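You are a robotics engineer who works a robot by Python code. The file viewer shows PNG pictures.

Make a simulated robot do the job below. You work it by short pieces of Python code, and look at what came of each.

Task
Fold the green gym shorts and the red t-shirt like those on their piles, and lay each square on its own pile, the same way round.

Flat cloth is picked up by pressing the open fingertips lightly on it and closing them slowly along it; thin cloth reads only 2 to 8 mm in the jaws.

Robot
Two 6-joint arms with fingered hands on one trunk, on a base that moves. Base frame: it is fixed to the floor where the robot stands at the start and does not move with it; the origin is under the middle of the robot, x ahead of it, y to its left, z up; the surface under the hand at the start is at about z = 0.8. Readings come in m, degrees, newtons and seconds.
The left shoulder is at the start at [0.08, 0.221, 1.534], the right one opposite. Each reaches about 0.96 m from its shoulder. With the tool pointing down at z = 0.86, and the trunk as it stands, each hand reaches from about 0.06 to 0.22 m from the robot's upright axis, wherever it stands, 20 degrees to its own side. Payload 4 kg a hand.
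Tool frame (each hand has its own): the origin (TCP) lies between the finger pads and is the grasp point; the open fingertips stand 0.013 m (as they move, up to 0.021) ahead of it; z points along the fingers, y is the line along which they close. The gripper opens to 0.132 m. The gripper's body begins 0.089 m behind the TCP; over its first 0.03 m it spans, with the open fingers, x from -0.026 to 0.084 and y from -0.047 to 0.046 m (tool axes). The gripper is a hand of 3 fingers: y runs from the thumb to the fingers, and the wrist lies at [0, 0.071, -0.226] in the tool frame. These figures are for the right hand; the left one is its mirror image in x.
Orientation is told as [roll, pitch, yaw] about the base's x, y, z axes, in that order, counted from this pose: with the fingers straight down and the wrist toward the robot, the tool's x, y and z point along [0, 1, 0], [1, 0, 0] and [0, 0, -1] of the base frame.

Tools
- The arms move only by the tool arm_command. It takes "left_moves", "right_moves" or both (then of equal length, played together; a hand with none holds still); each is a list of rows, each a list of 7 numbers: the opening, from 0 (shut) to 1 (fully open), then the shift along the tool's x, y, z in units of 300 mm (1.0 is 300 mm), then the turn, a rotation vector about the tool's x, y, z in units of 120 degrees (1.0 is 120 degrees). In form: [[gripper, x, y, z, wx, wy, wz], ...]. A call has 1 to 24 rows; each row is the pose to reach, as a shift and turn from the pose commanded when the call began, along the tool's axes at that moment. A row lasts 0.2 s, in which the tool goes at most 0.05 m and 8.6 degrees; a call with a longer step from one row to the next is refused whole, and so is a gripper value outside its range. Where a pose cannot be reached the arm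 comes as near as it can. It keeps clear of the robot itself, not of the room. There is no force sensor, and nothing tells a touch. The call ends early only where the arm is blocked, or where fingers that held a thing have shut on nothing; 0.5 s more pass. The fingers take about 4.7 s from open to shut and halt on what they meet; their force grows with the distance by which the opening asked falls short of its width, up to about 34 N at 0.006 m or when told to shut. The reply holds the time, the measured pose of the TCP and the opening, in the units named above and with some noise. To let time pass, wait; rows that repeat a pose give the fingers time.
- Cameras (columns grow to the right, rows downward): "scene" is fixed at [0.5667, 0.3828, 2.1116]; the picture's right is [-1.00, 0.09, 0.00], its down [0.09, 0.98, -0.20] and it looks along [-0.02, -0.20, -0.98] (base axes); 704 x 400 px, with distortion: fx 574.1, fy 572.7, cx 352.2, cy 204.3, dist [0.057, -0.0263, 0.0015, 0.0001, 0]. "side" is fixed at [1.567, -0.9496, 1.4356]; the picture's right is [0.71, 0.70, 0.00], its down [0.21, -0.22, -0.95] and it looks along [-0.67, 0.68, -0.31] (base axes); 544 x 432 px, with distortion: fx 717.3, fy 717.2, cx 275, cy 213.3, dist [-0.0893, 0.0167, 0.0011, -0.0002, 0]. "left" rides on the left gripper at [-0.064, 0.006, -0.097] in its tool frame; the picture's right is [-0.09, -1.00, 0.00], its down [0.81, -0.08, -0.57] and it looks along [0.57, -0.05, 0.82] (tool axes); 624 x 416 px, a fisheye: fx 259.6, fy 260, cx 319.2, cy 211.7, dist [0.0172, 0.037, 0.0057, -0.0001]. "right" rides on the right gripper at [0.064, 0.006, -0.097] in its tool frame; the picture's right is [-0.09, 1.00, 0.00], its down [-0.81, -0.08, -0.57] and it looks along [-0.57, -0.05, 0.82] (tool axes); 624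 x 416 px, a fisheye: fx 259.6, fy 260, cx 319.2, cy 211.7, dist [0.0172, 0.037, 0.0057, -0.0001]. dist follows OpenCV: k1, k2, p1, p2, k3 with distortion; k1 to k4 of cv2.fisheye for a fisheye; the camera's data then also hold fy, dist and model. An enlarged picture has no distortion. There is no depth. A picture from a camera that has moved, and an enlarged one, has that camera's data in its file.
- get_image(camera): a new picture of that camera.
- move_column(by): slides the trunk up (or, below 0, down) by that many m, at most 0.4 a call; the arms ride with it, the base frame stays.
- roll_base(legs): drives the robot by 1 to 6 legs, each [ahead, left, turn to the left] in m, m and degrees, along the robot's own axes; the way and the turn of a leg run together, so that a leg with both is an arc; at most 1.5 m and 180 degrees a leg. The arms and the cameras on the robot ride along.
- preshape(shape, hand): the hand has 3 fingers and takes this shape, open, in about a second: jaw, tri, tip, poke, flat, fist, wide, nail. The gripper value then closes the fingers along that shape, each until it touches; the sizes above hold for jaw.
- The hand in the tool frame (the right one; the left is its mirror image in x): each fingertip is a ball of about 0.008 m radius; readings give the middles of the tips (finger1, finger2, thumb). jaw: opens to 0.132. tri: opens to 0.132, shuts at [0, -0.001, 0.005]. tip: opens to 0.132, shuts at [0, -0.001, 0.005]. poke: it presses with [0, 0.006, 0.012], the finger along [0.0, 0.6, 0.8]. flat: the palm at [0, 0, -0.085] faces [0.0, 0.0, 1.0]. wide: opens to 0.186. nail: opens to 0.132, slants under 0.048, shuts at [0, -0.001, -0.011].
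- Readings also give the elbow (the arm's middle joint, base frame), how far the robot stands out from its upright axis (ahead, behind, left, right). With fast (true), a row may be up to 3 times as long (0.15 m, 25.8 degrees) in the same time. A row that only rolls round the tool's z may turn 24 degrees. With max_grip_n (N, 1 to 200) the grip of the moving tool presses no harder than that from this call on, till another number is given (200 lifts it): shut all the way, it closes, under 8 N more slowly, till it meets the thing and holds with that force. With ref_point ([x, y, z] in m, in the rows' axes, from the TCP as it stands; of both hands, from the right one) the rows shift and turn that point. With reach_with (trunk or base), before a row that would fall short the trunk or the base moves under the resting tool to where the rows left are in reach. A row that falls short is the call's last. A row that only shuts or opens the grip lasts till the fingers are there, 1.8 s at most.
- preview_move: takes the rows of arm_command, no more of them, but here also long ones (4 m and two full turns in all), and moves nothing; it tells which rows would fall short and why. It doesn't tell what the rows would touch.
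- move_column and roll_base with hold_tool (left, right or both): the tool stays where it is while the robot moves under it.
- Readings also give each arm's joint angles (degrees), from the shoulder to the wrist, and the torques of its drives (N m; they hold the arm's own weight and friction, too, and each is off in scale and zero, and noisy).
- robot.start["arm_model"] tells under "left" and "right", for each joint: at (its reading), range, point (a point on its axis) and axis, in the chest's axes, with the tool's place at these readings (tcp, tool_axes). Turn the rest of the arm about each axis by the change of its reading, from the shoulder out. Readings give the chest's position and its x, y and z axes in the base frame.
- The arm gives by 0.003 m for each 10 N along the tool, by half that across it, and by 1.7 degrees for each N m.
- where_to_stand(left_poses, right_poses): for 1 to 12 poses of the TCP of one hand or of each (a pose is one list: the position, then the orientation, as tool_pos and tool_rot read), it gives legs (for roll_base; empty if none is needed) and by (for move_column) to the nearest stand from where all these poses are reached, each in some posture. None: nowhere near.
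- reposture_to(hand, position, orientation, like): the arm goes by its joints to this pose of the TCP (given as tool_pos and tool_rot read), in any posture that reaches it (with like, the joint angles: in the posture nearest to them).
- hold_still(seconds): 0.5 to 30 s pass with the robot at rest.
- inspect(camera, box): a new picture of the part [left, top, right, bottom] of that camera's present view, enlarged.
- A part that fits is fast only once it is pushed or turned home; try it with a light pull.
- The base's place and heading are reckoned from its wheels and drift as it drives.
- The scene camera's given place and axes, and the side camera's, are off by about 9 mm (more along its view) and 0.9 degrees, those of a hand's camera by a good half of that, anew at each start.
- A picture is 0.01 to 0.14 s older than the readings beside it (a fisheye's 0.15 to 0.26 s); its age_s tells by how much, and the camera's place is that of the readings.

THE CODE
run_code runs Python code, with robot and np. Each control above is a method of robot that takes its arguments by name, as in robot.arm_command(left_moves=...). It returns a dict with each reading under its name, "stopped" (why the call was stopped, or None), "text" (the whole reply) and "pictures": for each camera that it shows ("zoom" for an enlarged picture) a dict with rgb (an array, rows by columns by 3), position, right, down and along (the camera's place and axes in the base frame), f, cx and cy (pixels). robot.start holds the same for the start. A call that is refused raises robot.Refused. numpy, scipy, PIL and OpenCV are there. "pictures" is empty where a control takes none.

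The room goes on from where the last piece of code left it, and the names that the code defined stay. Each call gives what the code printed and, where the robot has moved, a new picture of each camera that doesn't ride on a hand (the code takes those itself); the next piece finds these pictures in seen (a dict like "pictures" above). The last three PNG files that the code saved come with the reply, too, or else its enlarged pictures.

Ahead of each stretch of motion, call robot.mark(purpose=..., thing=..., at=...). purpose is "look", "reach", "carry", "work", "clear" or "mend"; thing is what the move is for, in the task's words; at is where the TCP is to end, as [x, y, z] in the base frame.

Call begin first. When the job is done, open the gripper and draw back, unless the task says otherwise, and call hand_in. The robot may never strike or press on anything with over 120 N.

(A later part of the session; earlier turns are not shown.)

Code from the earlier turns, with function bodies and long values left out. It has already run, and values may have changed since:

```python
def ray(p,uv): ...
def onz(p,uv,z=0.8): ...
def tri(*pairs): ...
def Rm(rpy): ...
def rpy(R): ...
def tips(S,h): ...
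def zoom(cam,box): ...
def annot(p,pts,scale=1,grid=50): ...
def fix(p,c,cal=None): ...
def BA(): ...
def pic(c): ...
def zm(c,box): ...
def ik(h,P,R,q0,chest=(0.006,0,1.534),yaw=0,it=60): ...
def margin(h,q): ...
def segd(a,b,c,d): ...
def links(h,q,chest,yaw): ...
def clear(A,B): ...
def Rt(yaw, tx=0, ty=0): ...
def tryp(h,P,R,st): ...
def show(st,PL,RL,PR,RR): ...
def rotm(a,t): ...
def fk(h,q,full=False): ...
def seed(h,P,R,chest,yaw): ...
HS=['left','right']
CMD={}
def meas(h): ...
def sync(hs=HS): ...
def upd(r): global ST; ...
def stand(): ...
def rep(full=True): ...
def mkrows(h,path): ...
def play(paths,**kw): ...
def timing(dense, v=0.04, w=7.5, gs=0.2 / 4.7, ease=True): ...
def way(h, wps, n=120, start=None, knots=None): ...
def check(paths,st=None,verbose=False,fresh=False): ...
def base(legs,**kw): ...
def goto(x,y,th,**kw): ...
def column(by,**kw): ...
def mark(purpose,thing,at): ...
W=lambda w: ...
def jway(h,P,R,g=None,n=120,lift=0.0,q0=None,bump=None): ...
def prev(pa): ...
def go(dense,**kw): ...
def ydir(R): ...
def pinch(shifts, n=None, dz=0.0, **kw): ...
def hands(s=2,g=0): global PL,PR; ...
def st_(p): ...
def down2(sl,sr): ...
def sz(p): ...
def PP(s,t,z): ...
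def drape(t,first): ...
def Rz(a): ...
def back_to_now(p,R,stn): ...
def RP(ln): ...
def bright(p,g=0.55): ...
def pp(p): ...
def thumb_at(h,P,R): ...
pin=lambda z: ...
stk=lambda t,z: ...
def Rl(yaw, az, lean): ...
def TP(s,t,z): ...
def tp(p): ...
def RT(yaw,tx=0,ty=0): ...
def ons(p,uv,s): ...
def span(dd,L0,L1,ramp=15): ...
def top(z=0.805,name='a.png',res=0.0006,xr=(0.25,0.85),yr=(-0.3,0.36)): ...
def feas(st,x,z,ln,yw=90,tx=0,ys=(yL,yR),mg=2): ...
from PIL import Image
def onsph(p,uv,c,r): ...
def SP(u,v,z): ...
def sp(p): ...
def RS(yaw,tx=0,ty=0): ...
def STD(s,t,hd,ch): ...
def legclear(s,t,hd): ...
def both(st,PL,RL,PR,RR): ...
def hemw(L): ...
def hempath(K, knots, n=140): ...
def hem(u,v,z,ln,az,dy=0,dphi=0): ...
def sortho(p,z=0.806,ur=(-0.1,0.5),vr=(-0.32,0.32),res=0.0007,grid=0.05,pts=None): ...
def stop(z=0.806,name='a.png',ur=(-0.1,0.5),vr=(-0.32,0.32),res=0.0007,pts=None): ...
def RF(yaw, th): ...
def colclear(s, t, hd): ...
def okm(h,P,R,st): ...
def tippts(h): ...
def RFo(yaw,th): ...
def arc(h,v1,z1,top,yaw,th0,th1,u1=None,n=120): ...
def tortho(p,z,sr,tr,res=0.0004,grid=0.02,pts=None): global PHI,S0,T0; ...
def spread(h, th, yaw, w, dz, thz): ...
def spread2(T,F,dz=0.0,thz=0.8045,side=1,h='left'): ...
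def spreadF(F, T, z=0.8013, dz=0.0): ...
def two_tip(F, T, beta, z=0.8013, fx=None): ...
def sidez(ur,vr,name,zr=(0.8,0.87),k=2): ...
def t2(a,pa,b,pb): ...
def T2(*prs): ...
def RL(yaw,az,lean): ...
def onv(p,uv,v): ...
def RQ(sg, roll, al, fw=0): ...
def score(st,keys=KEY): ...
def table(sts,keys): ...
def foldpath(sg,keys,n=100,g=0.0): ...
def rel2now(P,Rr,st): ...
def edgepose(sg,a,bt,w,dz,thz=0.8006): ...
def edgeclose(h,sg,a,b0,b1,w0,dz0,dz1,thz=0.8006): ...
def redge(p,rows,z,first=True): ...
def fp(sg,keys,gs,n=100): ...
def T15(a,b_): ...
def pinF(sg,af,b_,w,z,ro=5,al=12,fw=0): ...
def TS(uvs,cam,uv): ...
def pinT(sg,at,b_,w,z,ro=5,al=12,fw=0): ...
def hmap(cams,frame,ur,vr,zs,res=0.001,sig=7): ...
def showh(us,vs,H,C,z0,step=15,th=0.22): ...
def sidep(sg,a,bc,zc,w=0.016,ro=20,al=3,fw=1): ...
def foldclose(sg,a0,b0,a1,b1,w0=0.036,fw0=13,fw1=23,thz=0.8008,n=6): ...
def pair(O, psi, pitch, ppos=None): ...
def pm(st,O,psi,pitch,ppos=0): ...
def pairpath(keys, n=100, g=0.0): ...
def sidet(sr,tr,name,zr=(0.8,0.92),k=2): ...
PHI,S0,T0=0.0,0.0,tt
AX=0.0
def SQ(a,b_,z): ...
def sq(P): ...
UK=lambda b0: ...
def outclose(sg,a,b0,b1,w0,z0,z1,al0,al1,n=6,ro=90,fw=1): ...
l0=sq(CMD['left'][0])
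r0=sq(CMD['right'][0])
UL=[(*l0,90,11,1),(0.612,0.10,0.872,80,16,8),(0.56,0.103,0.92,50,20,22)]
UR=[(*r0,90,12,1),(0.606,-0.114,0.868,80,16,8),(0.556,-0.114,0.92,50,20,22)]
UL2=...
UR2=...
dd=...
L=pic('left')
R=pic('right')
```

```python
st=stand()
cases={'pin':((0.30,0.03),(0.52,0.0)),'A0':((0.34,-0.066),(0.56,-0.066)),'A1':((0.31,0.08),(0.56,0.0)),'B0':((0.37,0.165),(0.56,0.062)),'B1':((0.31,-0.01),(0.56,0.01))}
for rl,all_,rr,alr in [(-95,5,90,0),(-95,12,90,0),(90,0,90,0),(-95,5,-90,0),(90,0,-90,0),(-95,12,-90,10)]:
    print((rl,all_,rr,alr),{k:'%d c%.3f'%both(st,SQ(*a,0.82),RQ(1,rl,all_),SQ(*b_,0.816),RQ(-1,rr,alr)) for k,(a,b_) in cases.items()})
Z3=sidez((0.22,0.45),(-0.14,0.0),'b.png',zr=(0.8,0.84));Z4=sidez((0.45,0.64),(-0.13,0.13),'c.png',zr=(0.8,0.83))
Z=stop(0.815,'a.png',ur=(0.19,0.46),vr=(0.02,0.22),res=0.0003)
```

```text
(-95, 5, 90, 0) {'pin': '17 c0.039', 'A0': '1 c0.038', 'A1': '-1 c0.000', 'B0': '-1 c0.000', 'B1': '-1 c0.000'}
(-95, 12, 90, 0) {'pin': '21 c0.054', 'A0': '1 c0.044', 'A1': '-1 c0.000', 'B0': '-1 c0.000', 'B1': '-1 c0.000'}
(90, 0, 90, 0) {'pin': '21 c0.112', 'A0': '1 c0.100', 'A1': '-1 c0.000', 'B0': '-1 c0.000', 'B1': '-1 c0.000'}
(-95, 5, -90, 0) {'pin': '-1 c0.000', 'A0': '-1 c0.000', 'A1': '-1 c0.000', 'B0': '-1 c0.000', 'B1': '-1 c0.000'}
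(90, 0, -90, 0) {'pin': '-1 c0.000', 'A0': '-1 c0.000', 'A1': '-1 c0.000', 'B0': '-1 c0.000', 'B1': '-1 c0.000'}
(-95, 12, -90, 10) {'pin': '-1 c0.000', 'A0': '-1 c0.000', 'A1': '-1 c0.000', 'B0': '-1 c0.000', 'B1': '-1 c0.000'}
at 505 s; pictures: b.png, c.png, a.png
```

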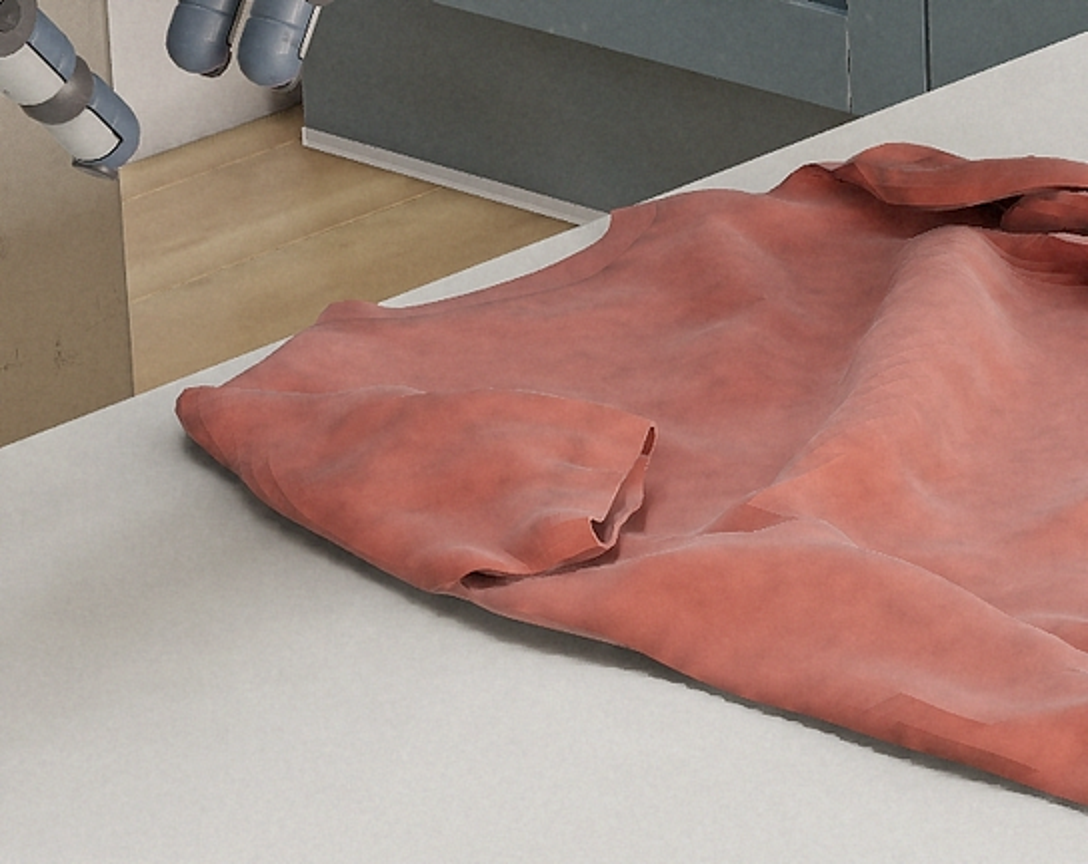

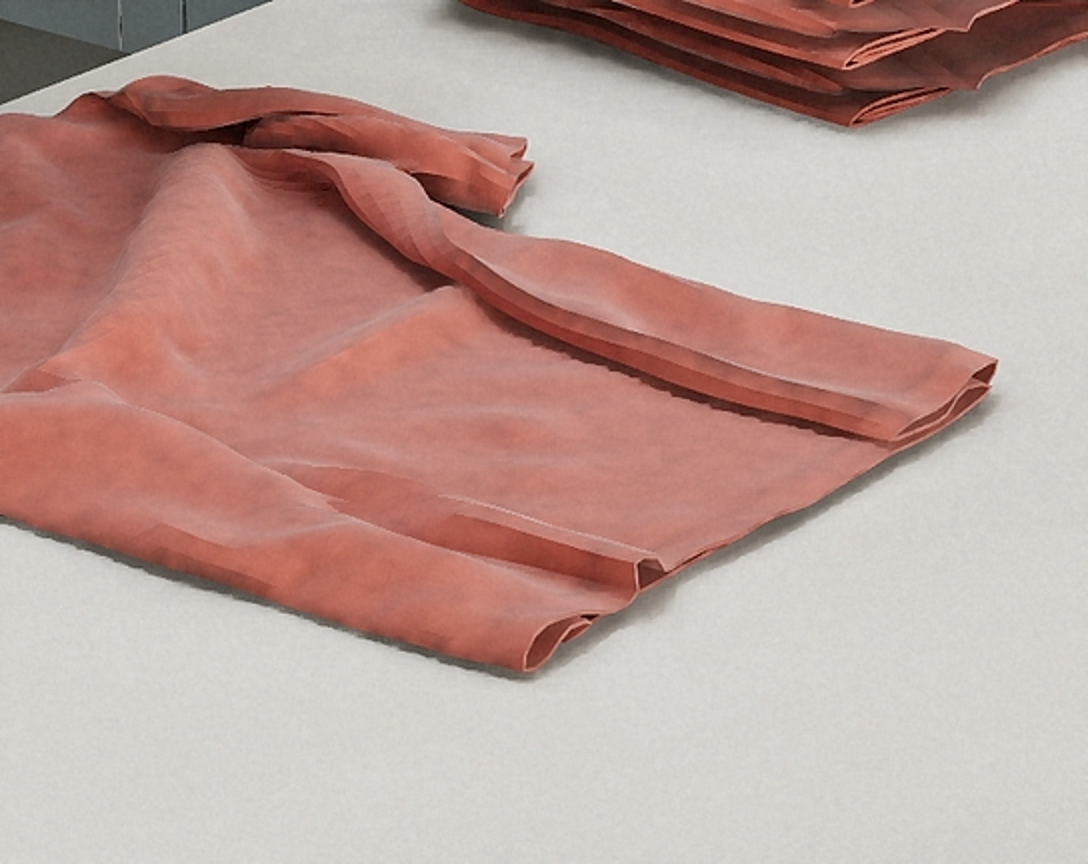

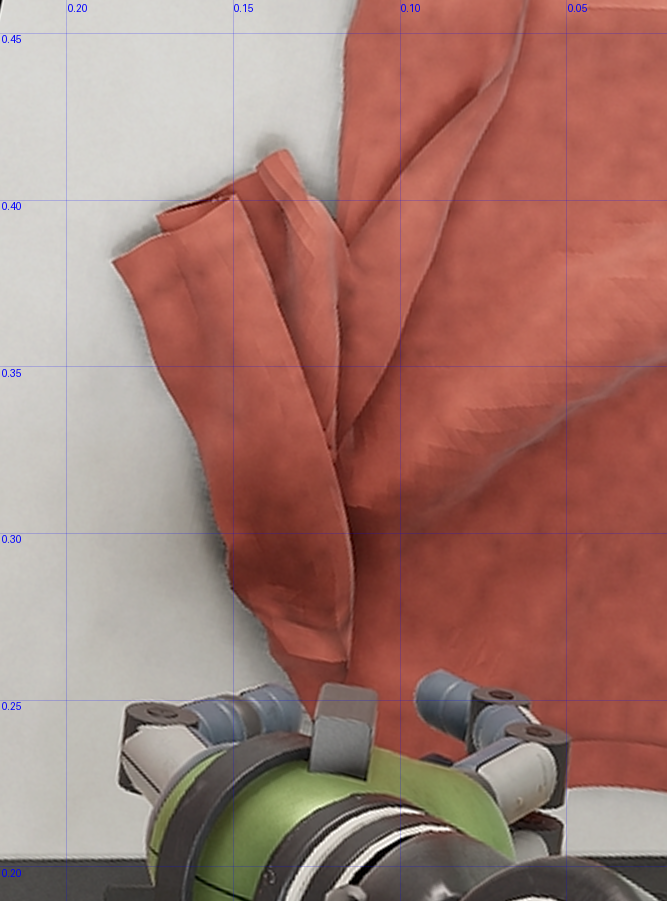

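```python
for ds,ch in [(0,1.52),(0,1.48),(0,1.44),(0.06,1.52),(0.06,1.48)]:
  s_=STD(0.0+ds,0.025,0,ch)
  for rl,all_,rr,alr in [(-95,12,90,0),(90,0,90,0),(-95,12,-90,12)]:
    print(ds,ch,(rl,all_,rr,alr),{k:'%d c%.3f'%both(s_,SQ(*a,0.82),RQ(1,rl,all_),SQ(*b_,0.816),RQ(-1,rr,alr)) for k,(a,b_) in cases.items()})
```

```text
0 1.52 (-95, 12, 90, 0) {'pin': '15 c0.036', 'A0': '15 c-0.004', 'A1': '19 c0.093', 'B0': '15 c0.103', 'B1': '14 c0.024'}
0 1.52 (90, 0, 90, 0) {'pin': '40 c0.112', 'A0': '32 c0.071', 'A1': '27 c0.152', 'B0': '15 c0.106', 'B1': '25 c0.091'}
0 1.52 (-95, 12, -90, 12) {'pin': '15 c0.004', 'A0': '15 c-0.016', 'A1': '12 c0.063', 'B0': '-1 c0.000', 'B1': '8 c0.036'}
0 1.48 (-95, 12, 90, 0) {'pin': '9 c0.027', 'A0': '8 c-0.024', 'A1': '13 c0.082', 'B0': '22 c0.098', 'B1': '8 c0.001'}
0 1.48 (90, 0, 90, 0) {'pin': '42 c0.102', 'A0': '38 c0.060', 'A1': '40 c0.153', 'B0': '27 c0.106', 'B1': '39 c0.079'}
0 1.48 (-95, 12, -90, 12) {'pin': '9 c-0.013', 'A0': '8 c-0.049', 'A1': '13 c0.041', 'B0': '14 c0.044', 'B1': '8 c-0.013'}
0 1.44 (-95, 12, 90, 0) {'pin': '3 c0.024', 'A0': '2 c-0.035', 'A1': '7 c0.077', 'B0': '16 c0.096', 'B1': '1 c-0.011'}
0 1.44 (90, 0, 90, 0) {'pin': '36 c0.092', 'A0': '32 c0.047', 'A1': '35 c0.143', 'B0': '22 c0.106', 'B1': '39 c0.067'}
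0 1.44 (-95, 12, -90, 12) {'pin': '3 c-0.023', 'A0': '2 c-0.074', 'A1': '7 c0.029', 'B0': '16 c0.036', 'B1': '1 c-0.043'}
0.06 1.52 (-95, 12, 90, 0) {'pin': '13 c0.039', 'A0': '12 c-0.013', 'A1': '17 c0.091', 'B0': '27 c0.104', 'B1': '11 c0.014'}
0.06 1.52 (90, 0, 90, 0) {'pin': '42 c0.112', 'A0': '41 c0.068', 'A1': '40 c0.153', 'B0': '33 c0.106', 'B1': '45 c0.089'}
0.06 1.52 (-95, 12, -90, 12) {'pin': '13 c0.002', 'A0': '12 c-0.036', 'A1': '17 c0.052', 'B0': '25 c0.050', 'B1': '11 c0.001'}
0.06 1.48 (-95, 12, 90, 0) {'pin': '7 c0.033', 'A0': '5 c-0.027', 'A1': '11 c0.086', 'B0': '21 c0.102', 'B1': '5 c0.000'}
0.06 1.48 (90, 0, 90, 0) {'pin': '38 c0.104', 'A0': '36 c0.056', 'A1': '37 c0.153', 'B0': '28 c0.106', 'B1': '42 c0.078'}
0.06 1.48 (-95, 12, -90, 12) {'pin': '7 c-0.008', 'A0': '5 c-0.060', 'A1': '11 c0.042', 'B0': '19 c0.044', 'B1': '5 c-0.026'}
at 505 s; pictures: none, as the robot has not moved
```

```python
mark('mend','red t-shirt',SQ(0.5,0.012,0.8143))
dz=0.066
dd={'left':jway('left',SQ(0.283,0.028,0.858+dz),RQ(1,90,0),g=W(0.03),bump=[0,0,0,0,0,0]),'right':jway('right',SQ(0.5,0.008,0.85+dz),RQ(-1,90,0),g=W(0.03))}
pa=timing(dd);check(pa);n=len(pa['left'])//2
if prev({h:pa[h][:n] for h in HS}) and play({h:pa[h][:n] for h in HS}) and prev({h:pa[h][n:] for h in HS}) and play({h:pa[h][n:] for h in HS}):
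    column(-dz)
    if go({'left':way('left',[(SQ(0.283,0.028,0.8142),RQ(1,90,0),W(0.03))]),'right':way('right',[(SQ(0.5,0.008,0.8146),RQ(-1,90,0),W(0.03))])},v=0.012):
        go({'right':way('right',[(SQ(0.524,0.022,0.8146),RQ(-1,90,0),W(0.03))])},v=0.007)
rep()
Z=stop(0.81,'a.png',ur=(0.17,0.7),vr=(-0.2,0.22),res=0.0006)
Z2=sidez((0.2,0.66),(-0.14,0.14),'b.png',zr=(0.8,0.85))
L=pic('left');R=pic('right');Image.fromarray(np.hstack([L['rgb'],R['rgb']])).resize((1872,624),Image.BICUBIC).save('c.png')
```

```text
rows 28 clear 0.053 min elbow/wrist z 1.127 {'left': 'err 0.0001 margin 16 jump 7 minz 0.913', 'right': 'err 0.0001 margin 19 jump 7 minz 0.903'}
rows 6 clear 0.092 min elbow/wrist z 1.040 {'left': 'err 0.0002 margin 40 jump 2 minz 0.814', 'right': 'err 0.0002 margin 41 jump 2 minz 0.815'}
rows 6 clear 0.102 min elbow/wrist z 1.040 {'right': 'err 0.0001 margin 46 jump 3 minz 0.815'}
left [0.2764 0.0739 0.8165] [0.1, -0.1, 96.3] open 0.0288 err mm [ 0.1 -0.9  2.3] 0.2deg q [-33 -19 100  37 -62 111]
right [0.5158 0.0964 0.8162] [0.1, 0.1, -83.7] open 0.0292 err mm [-0.6  0.3  1.6] 0.2deg q [-20  17  60  41 -67  97]
t 516.7 base [-0.009, 0.025, 6.2] chest [-0.0046, 0.0252, 1.4995]
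at 517 s; pictures: scene, side, a.png, b.png, c.png
```

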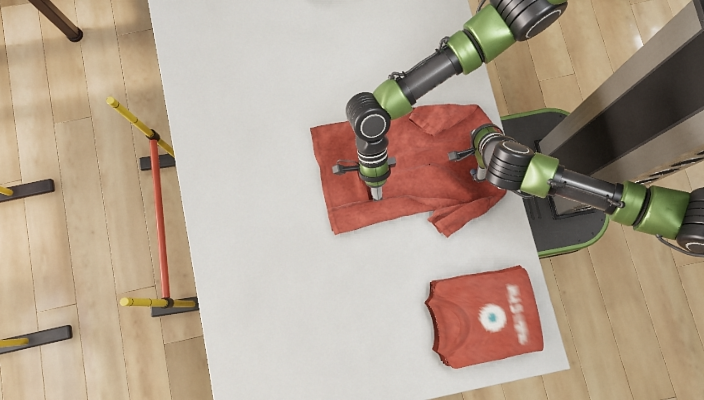

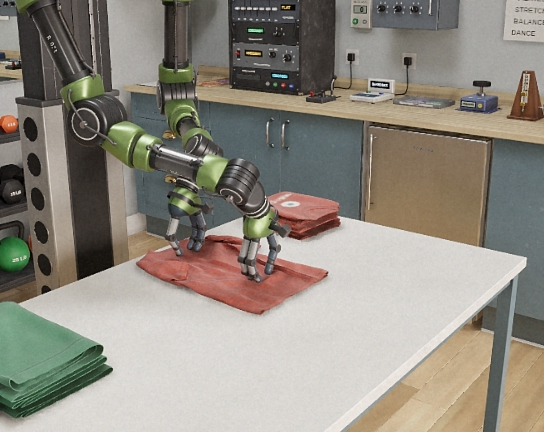

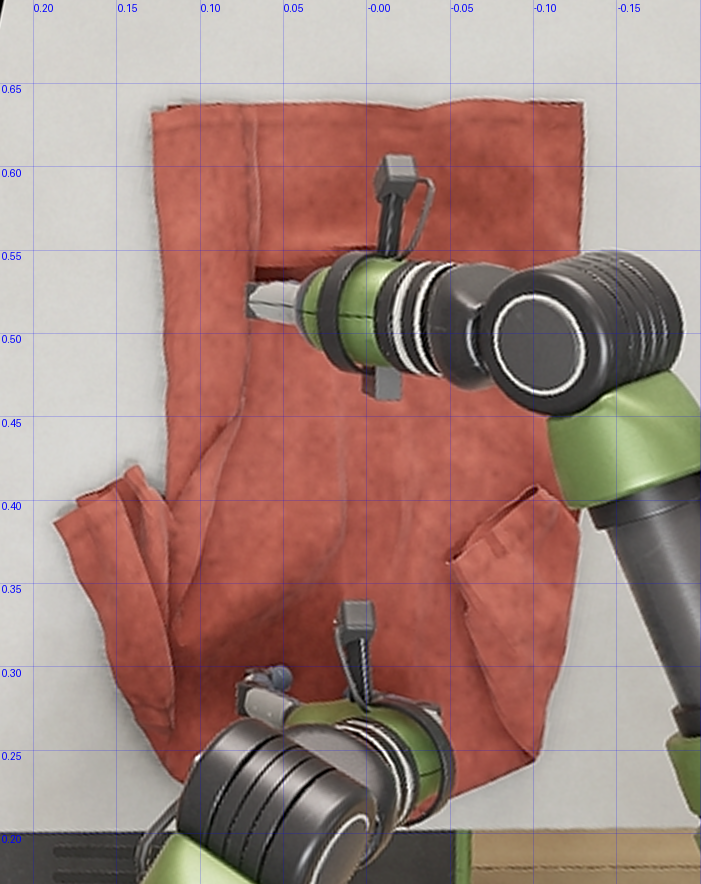

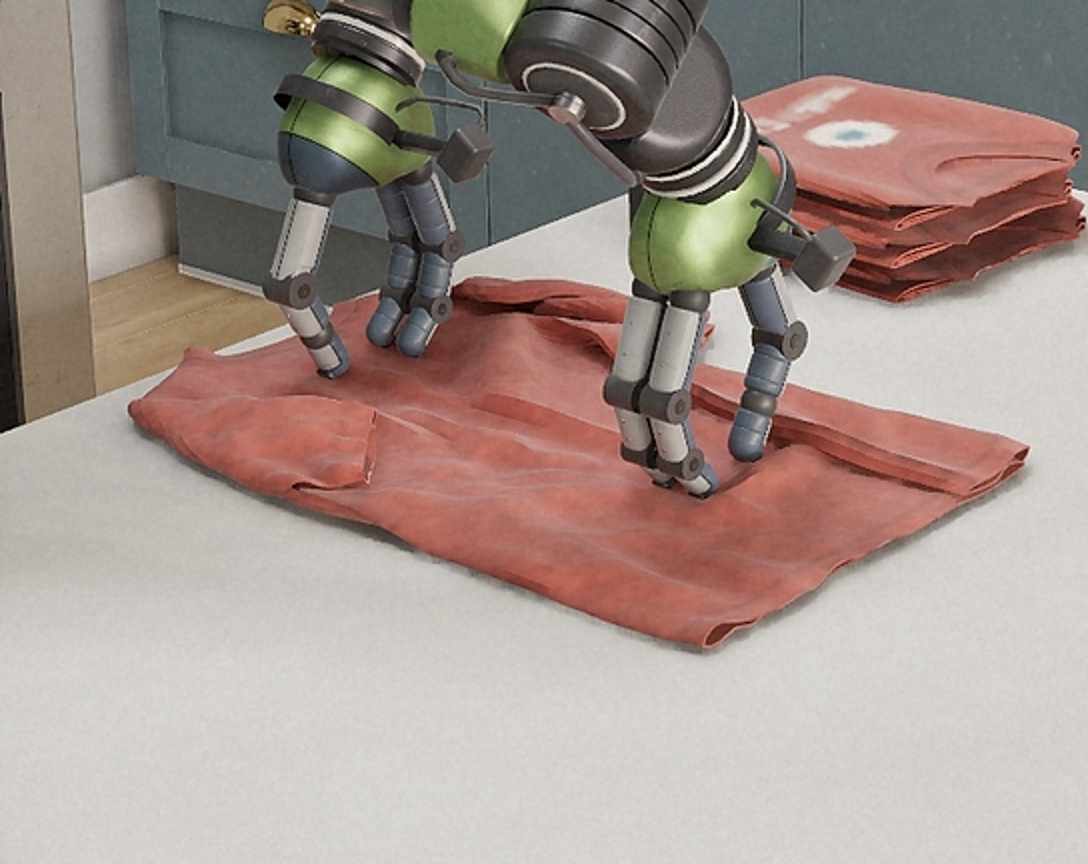

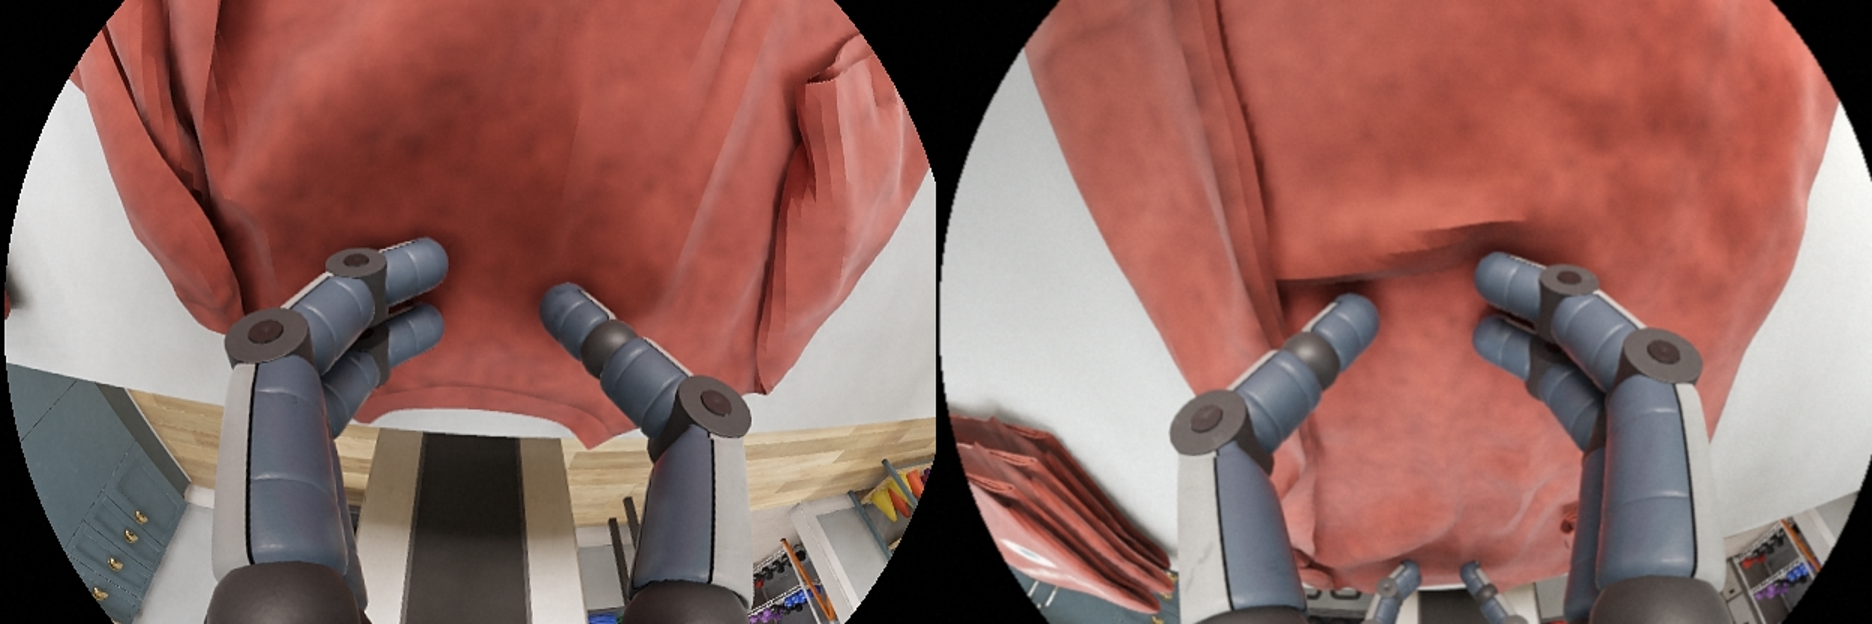

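```python
import inspect as _i
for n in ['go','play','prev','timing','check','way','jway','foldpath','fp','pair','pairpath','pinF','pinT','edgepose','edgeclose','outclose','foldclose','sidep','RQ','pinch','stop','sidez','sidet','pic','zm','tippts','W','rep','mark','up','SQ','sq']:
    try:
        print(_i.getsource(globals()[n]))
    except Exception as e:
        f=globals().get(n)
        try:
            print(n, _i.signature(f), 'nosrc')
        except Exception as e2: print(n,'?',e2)
rep()
```

```text
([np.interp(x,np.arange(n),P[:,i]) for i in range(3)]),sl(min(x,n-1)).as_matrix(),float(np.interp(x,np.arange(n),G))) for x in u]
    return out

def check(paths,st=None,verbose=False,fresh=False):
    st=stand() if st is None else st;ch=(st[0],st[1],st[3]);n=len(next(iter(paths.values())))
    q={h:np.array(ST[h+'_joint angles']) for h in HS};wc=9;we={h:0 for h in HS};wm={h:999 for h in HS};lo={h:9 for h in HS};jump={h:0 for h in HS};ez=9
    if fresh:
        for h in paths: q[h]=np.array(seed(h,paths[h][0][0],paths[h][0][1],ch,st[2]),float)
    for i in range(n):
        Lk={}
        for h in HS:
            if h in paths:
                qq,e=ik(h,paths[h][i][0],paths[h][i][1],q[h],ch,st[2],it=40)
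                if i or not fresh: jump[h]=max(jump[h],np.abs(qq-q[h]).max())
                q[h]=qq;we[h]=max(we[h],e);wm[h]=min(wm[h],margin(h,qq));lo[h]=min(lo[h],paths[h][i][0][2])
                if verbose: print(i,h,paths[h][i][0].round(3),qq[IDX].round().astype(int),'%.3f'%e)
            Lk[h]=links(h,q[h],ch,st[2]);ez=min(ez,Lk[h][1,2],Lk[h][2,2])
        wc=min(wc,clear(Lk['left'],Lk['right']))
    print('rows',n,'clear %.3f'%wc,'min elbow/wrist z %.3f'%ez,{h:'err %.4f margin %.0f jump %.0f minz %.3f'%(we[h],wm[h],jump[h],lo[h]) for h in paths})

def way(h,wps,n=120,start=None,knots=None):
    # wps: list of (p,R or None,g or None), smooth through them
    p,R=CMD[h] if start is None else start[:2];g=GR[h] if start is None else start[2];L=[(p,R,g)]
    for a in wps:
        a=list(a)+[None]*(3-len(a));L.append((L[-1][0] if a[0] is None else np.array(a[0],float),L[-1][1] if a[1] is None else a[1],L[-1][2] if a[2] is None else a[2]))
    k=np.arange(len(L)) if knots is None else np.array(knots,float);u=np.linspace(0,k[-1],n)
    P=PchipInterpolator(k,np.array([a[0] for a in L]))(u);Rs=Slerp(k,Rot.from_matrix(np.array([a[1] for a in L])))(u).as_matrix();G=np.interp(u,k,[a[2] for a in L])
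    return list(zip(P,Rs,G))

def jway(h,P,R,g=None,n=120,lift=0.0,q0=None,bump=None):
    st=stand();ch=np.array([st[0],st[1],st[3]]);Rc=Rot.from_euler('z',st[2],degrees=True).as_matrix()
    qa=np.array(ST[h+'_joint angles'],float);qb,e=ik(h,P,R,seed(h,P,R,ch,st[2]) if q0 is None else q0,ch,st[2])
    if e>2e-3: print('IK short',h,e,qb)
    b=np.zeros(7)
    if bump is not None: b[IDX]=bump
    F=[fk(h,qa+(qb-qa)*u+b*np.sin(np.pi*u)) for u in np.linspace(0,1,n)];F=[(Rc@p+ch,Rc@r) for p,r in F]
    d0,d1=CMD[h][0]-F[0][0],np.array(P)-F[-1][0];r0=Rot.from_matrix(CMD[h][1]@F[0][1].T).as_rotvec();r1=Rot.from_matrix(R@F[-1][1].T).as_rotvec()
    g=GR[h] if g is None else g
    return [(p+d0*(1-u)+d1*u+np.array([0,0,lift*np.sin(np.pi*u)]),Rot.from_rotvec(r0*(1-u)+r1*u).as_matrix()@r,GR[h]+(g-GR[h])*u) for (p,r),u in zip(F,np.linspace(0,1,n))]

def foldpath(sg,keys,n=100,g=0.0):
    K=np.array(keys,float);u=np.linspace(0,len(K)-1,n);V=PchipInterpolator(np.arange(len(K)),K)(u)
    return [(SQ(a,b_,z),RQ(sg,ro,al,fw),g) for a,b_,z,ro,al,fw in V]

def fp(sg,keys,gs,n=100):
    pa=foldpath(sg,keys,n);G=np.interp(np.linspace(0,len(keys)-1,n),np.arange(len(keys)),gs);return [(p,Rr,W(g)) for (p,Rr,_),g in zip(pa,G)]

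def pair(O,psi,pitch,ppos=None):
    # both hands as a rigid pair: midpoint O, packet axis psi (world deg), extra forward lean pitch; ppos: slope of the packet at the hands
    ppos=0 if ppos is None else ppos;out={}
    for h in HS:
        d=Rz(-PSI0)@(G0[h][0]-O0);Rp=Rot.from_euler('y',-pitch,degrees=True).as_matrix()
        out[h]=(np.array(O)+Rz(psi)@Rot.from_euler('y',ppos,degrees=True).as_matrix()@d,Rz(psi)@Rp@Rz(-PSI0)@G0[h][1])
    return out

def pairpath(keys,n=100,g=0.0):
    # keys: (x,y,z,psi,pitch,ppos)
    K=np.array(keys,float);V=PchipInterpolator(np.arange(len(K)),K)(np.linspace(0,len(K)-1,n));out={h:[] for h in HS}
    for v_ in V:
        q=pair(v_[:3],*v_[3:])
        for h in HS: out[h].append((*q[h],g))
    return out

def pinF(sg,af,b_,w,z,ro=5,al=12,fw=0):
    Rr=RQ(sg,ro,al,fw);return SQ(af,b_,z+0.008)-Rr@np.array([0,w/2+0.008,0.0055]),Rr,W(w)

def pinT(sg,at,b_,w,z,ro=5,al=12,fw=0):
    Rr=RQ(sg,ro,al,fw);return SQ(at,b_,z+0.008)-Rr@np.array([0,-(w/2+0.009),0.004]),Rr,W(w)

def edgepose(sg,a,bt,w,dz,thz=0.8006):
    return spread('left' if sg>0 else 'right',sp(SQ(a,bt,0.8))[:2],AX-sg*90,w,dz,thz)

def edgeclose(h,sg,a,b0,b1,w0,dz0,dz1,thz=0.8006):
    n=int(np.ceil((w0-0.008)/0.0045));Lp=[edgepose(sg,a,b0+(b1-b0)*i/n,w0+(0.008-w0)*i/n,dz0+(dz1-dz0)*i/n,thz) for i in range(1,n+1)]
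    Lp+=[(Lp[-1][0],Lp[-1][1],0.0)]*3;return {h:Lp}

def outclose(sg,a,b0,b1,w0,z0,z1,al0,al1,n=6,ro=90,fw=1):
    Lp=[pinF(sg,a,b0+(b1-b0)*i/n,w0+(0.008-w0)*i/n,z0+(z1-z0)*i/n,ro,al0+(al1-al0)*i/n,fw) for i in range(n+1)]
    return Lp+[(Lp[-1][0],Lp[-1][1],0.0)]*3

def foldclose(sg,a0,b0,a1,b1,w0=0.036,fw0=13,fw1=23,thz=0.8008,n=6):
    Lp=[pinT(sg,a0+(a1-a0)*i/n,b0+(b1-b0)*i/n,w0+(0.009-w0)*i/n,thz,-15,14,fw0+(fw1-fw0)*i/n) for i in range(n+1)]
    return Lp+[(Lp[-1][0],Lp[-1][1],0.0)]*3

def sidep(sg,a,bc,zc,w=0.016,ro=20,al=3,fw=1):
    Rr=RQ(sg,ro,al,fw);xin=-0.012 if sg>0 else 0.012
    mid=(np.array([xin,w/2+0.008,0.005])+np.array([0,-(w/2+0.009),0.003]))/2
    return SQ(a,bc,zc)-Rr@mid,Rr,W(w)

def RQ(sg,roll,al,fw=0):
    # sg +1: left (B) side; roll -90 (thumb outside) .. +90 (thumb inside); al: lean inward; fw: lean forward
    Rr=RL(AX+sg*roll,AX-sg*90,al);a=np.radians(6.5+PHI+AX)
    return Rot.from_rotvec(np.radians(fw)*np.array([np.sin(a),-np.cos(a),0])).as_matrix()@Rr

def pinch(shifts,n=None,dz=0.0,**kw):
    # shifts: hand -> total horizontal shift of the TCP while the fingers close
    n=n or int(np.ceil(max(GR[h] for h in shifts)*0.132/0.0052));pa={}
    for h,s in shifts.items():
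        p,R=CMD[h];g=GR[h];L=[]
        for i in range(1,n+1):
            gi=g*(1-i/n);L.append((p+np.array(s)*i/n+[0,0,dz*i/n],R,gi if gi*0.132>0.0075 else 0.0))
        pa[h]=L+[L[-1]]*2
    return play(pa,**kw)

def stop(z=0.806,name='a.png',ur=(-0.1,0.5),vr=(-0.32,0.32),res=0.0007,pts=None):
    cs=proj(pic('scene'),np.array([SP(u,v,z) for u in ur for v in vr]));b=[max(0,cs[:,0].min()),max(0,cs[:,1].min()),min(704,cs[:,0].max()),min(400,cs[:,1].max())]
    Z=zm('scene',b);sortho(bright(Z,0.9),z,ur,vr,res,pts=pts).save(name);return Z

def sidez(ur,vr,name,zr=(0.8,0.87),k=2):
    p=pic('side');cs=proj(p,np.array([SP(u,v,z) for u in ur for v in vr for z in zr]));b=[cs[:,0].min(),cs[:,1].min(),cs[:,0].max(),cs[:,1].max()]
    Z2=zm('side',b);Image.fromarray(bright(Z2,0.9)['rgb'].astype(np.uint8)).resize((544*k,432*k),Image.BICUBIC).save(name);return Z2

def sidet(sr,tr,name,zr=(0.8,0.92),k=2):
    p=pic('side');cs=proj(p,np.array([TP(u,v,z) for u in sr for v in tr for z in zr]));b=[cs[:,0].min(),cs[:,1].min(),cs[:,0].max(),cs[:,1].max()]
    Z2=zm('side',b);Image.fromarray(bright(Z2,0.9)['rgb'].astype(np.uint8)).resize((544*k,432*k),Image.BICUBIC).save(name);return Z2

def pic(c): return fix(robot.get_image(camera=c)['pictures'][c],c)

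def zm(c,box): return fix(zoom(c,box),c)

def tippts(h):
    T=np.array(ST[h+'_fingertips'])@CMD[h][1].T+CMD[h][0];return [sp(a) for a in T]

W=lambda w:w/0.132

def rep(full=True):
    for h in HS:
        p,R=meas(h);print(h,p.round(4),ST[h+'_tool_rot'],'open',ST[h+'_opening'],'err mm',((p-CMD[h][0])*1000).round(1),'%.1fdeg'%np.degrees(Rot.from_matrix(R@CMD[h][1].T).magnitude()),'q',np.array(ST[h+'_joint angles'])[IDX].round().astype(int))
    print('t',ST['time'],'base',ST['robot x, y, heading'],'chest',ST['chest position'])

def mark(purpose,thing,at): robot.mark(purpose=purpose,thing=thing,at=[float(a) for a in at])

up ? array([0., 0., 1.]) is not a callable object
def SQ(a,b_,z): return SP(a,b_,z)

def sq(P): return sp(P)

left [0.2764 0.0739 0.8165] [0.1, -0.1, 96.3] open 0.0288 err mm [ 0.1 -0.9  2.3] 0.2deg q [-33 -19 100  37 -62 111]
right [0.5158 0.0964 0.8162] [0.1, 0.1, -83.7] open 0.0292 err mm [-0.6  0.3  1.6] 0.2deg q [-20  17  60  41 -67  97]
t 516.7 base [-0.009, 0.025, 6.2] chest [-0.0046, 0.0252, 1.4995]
at 517 s; pictures: none, as the robot has not moved
```

```python
print(AX,PHI,S0,T0)
Z=stop(0.808,'a.png',(0.12,0.72),(-0.3,0.3),0.0007)
sidez((0.18,0.68),(-0.2,0.22),'b.png',(0.8,0.85))
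```

```text
0.0 0.0 0.0 0.015
at 517 s; pictures: a.png, b.png
```

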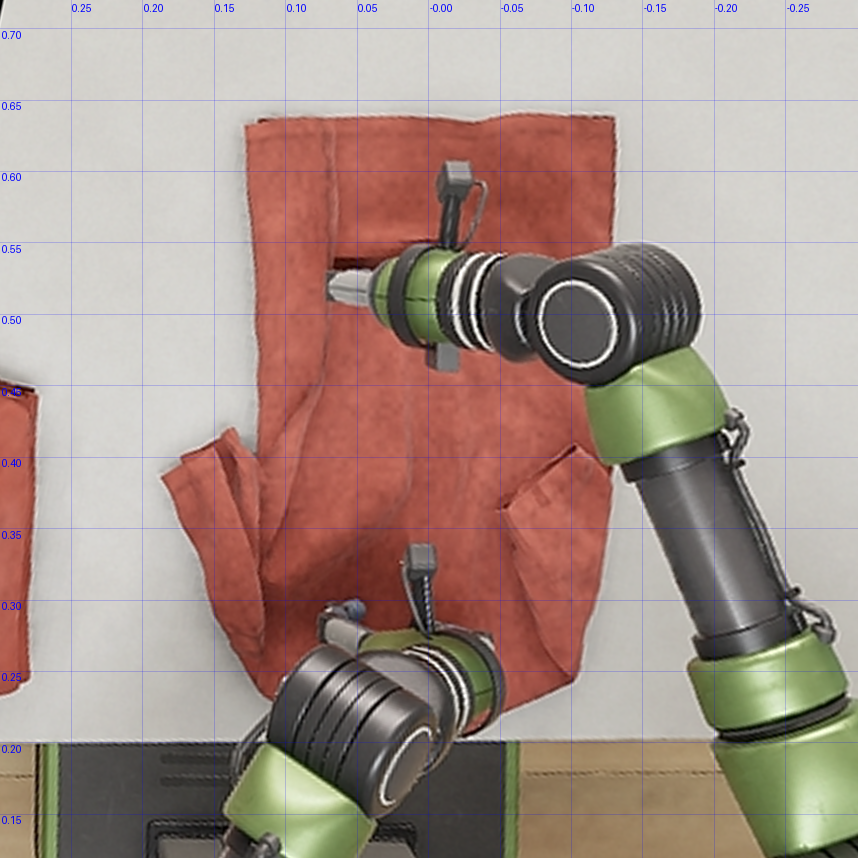

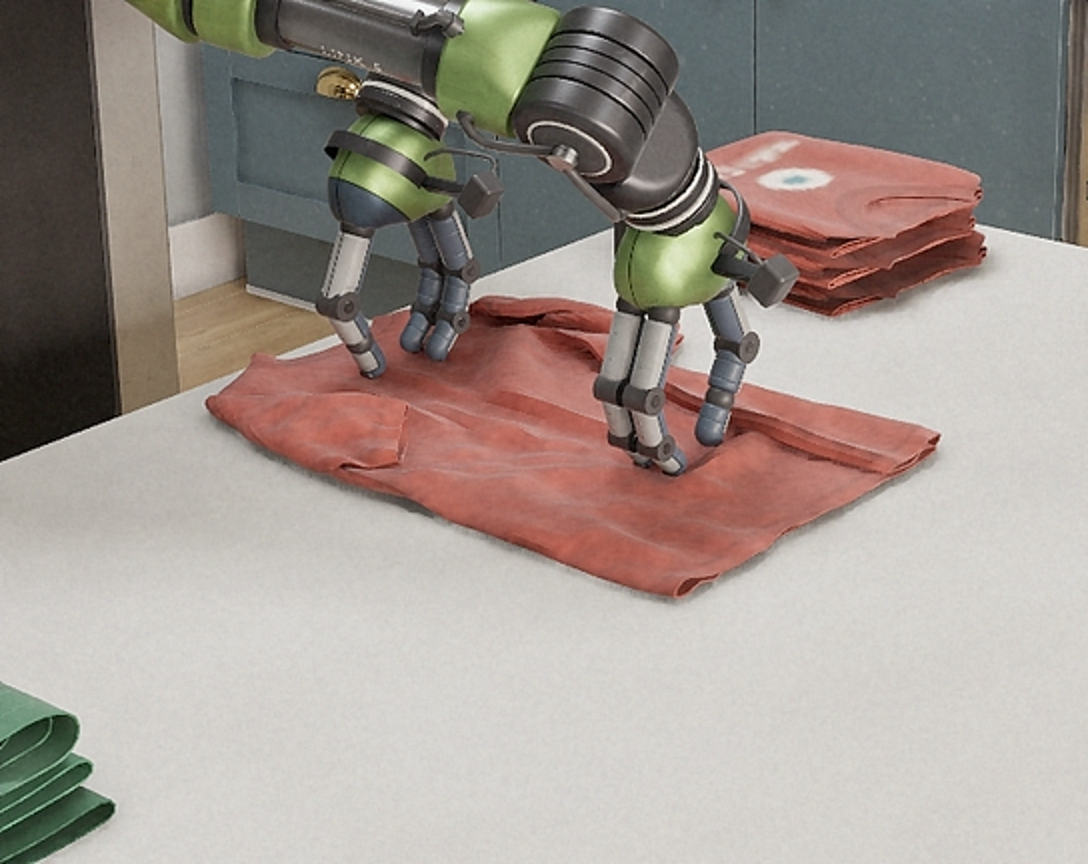

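```python
sidez((0.56,0.66),(-0.15,0.0),'a.png',(0.8,0.82))
p=pic('right');Image.fromarray(bright(p,0.9)['rgb'].astype(np.uint8)).resize((1248,832),Image.BICUBIC).save('b.png')
p=pic('left');Image.fromarray(bright(p,0.9)['rgb'].astype(np.uint8)).resize((1248,832),Image.BICUBIC).save('c.png')
```

```text
at 517 s; pictures: a.png, b.png, c.png
```

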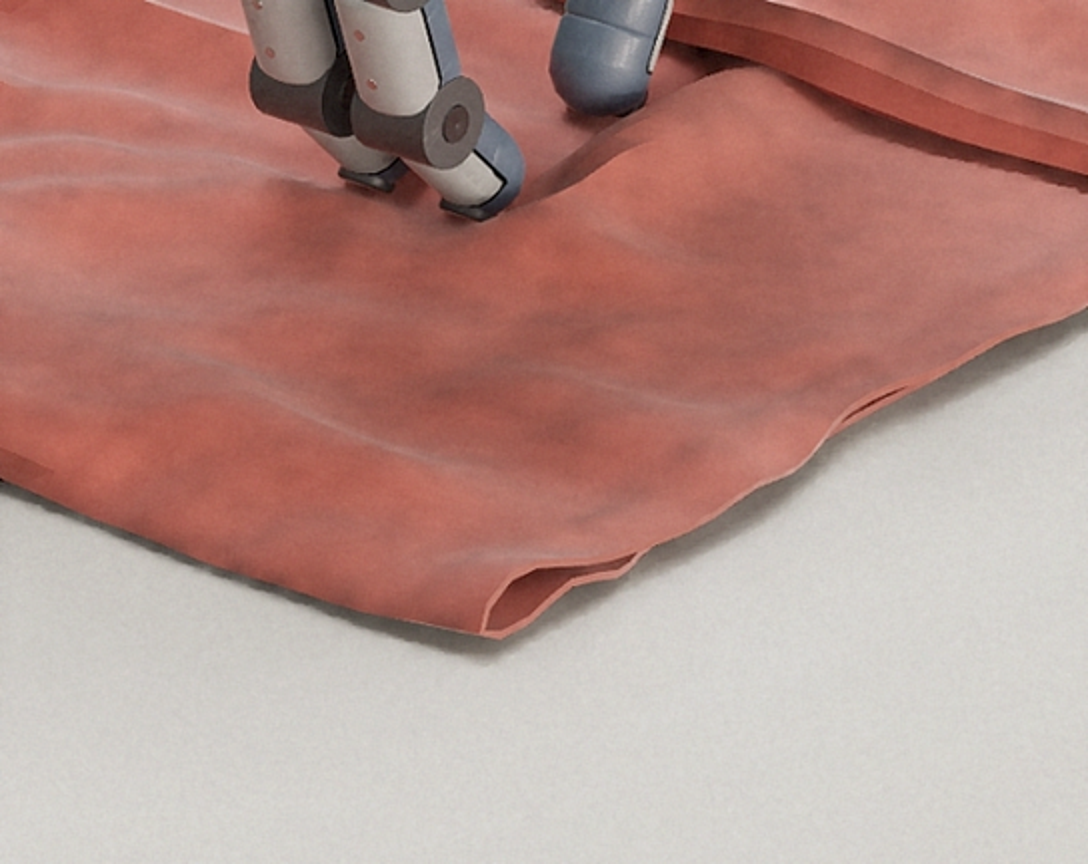

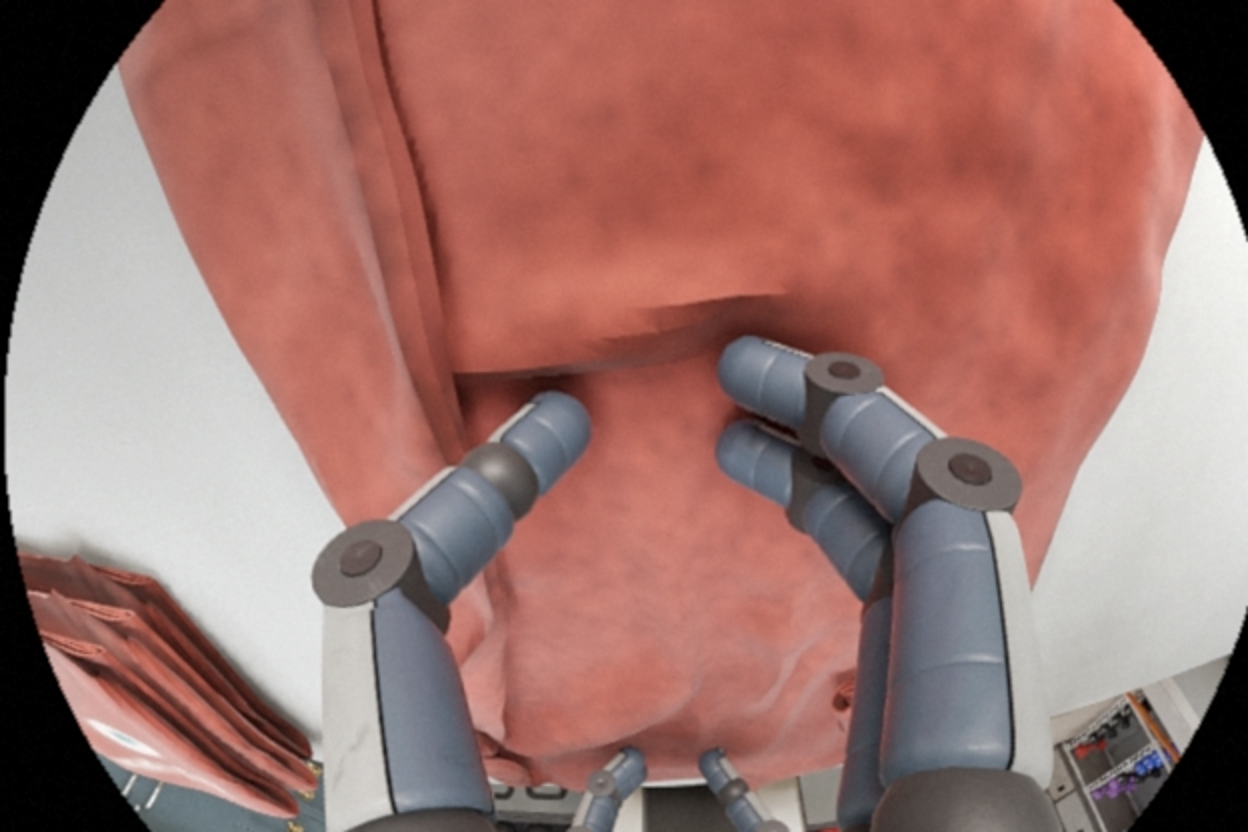

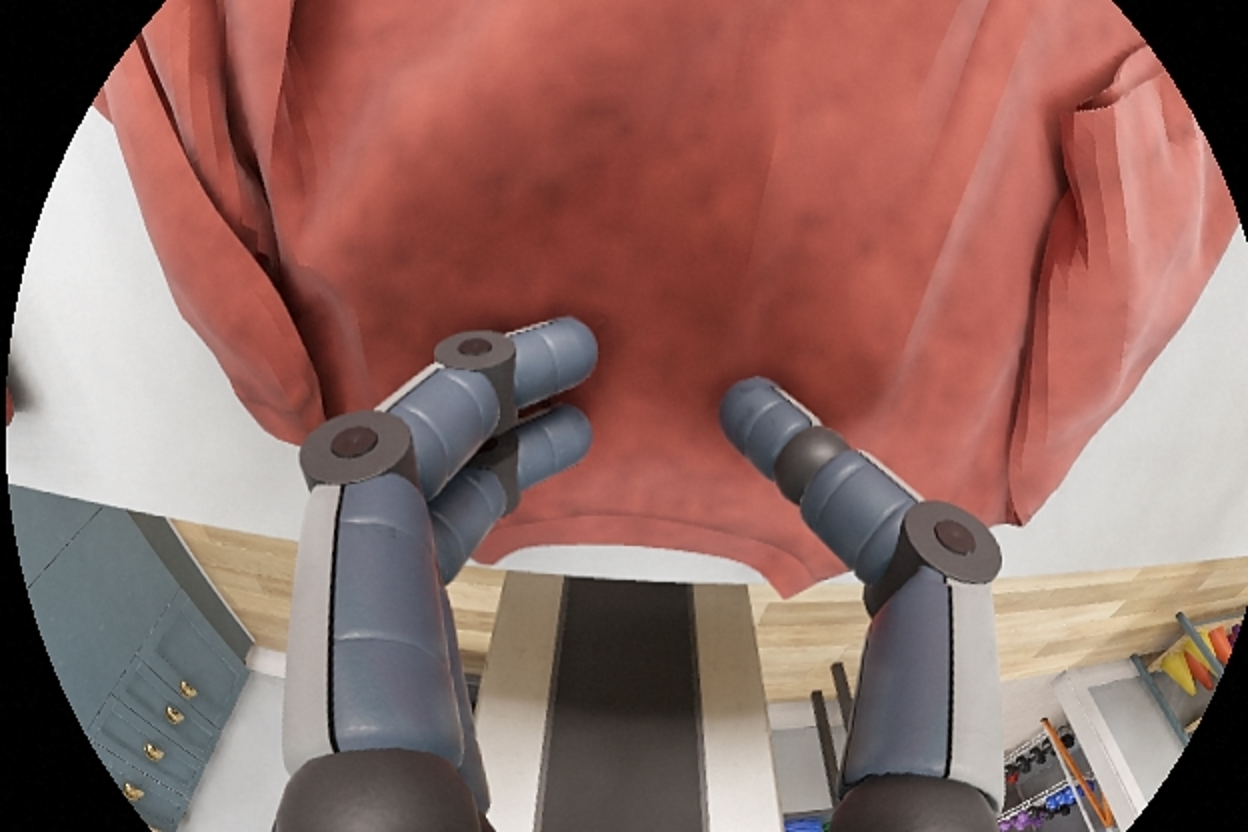

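```python
Z=stop(0.815,'a.png',(0.2,0.47),(0.02,0.24),0.0003)
sidez((0.24,0.44),(0.08,0.2),'b.png',(0.8,0.85))
Z=zm('left',[20,0,220,240]);Image.fromarray(bright(Z,0.9)['rgb'].astype(np.uint8)).resize((Z['rgb'].shape[1]*2,Z['rgb'].shape[0]*2),Image.BICUBIC).save('c.png')
```

```text
at 517 s; pictures: a.png, b.png, c.png
```

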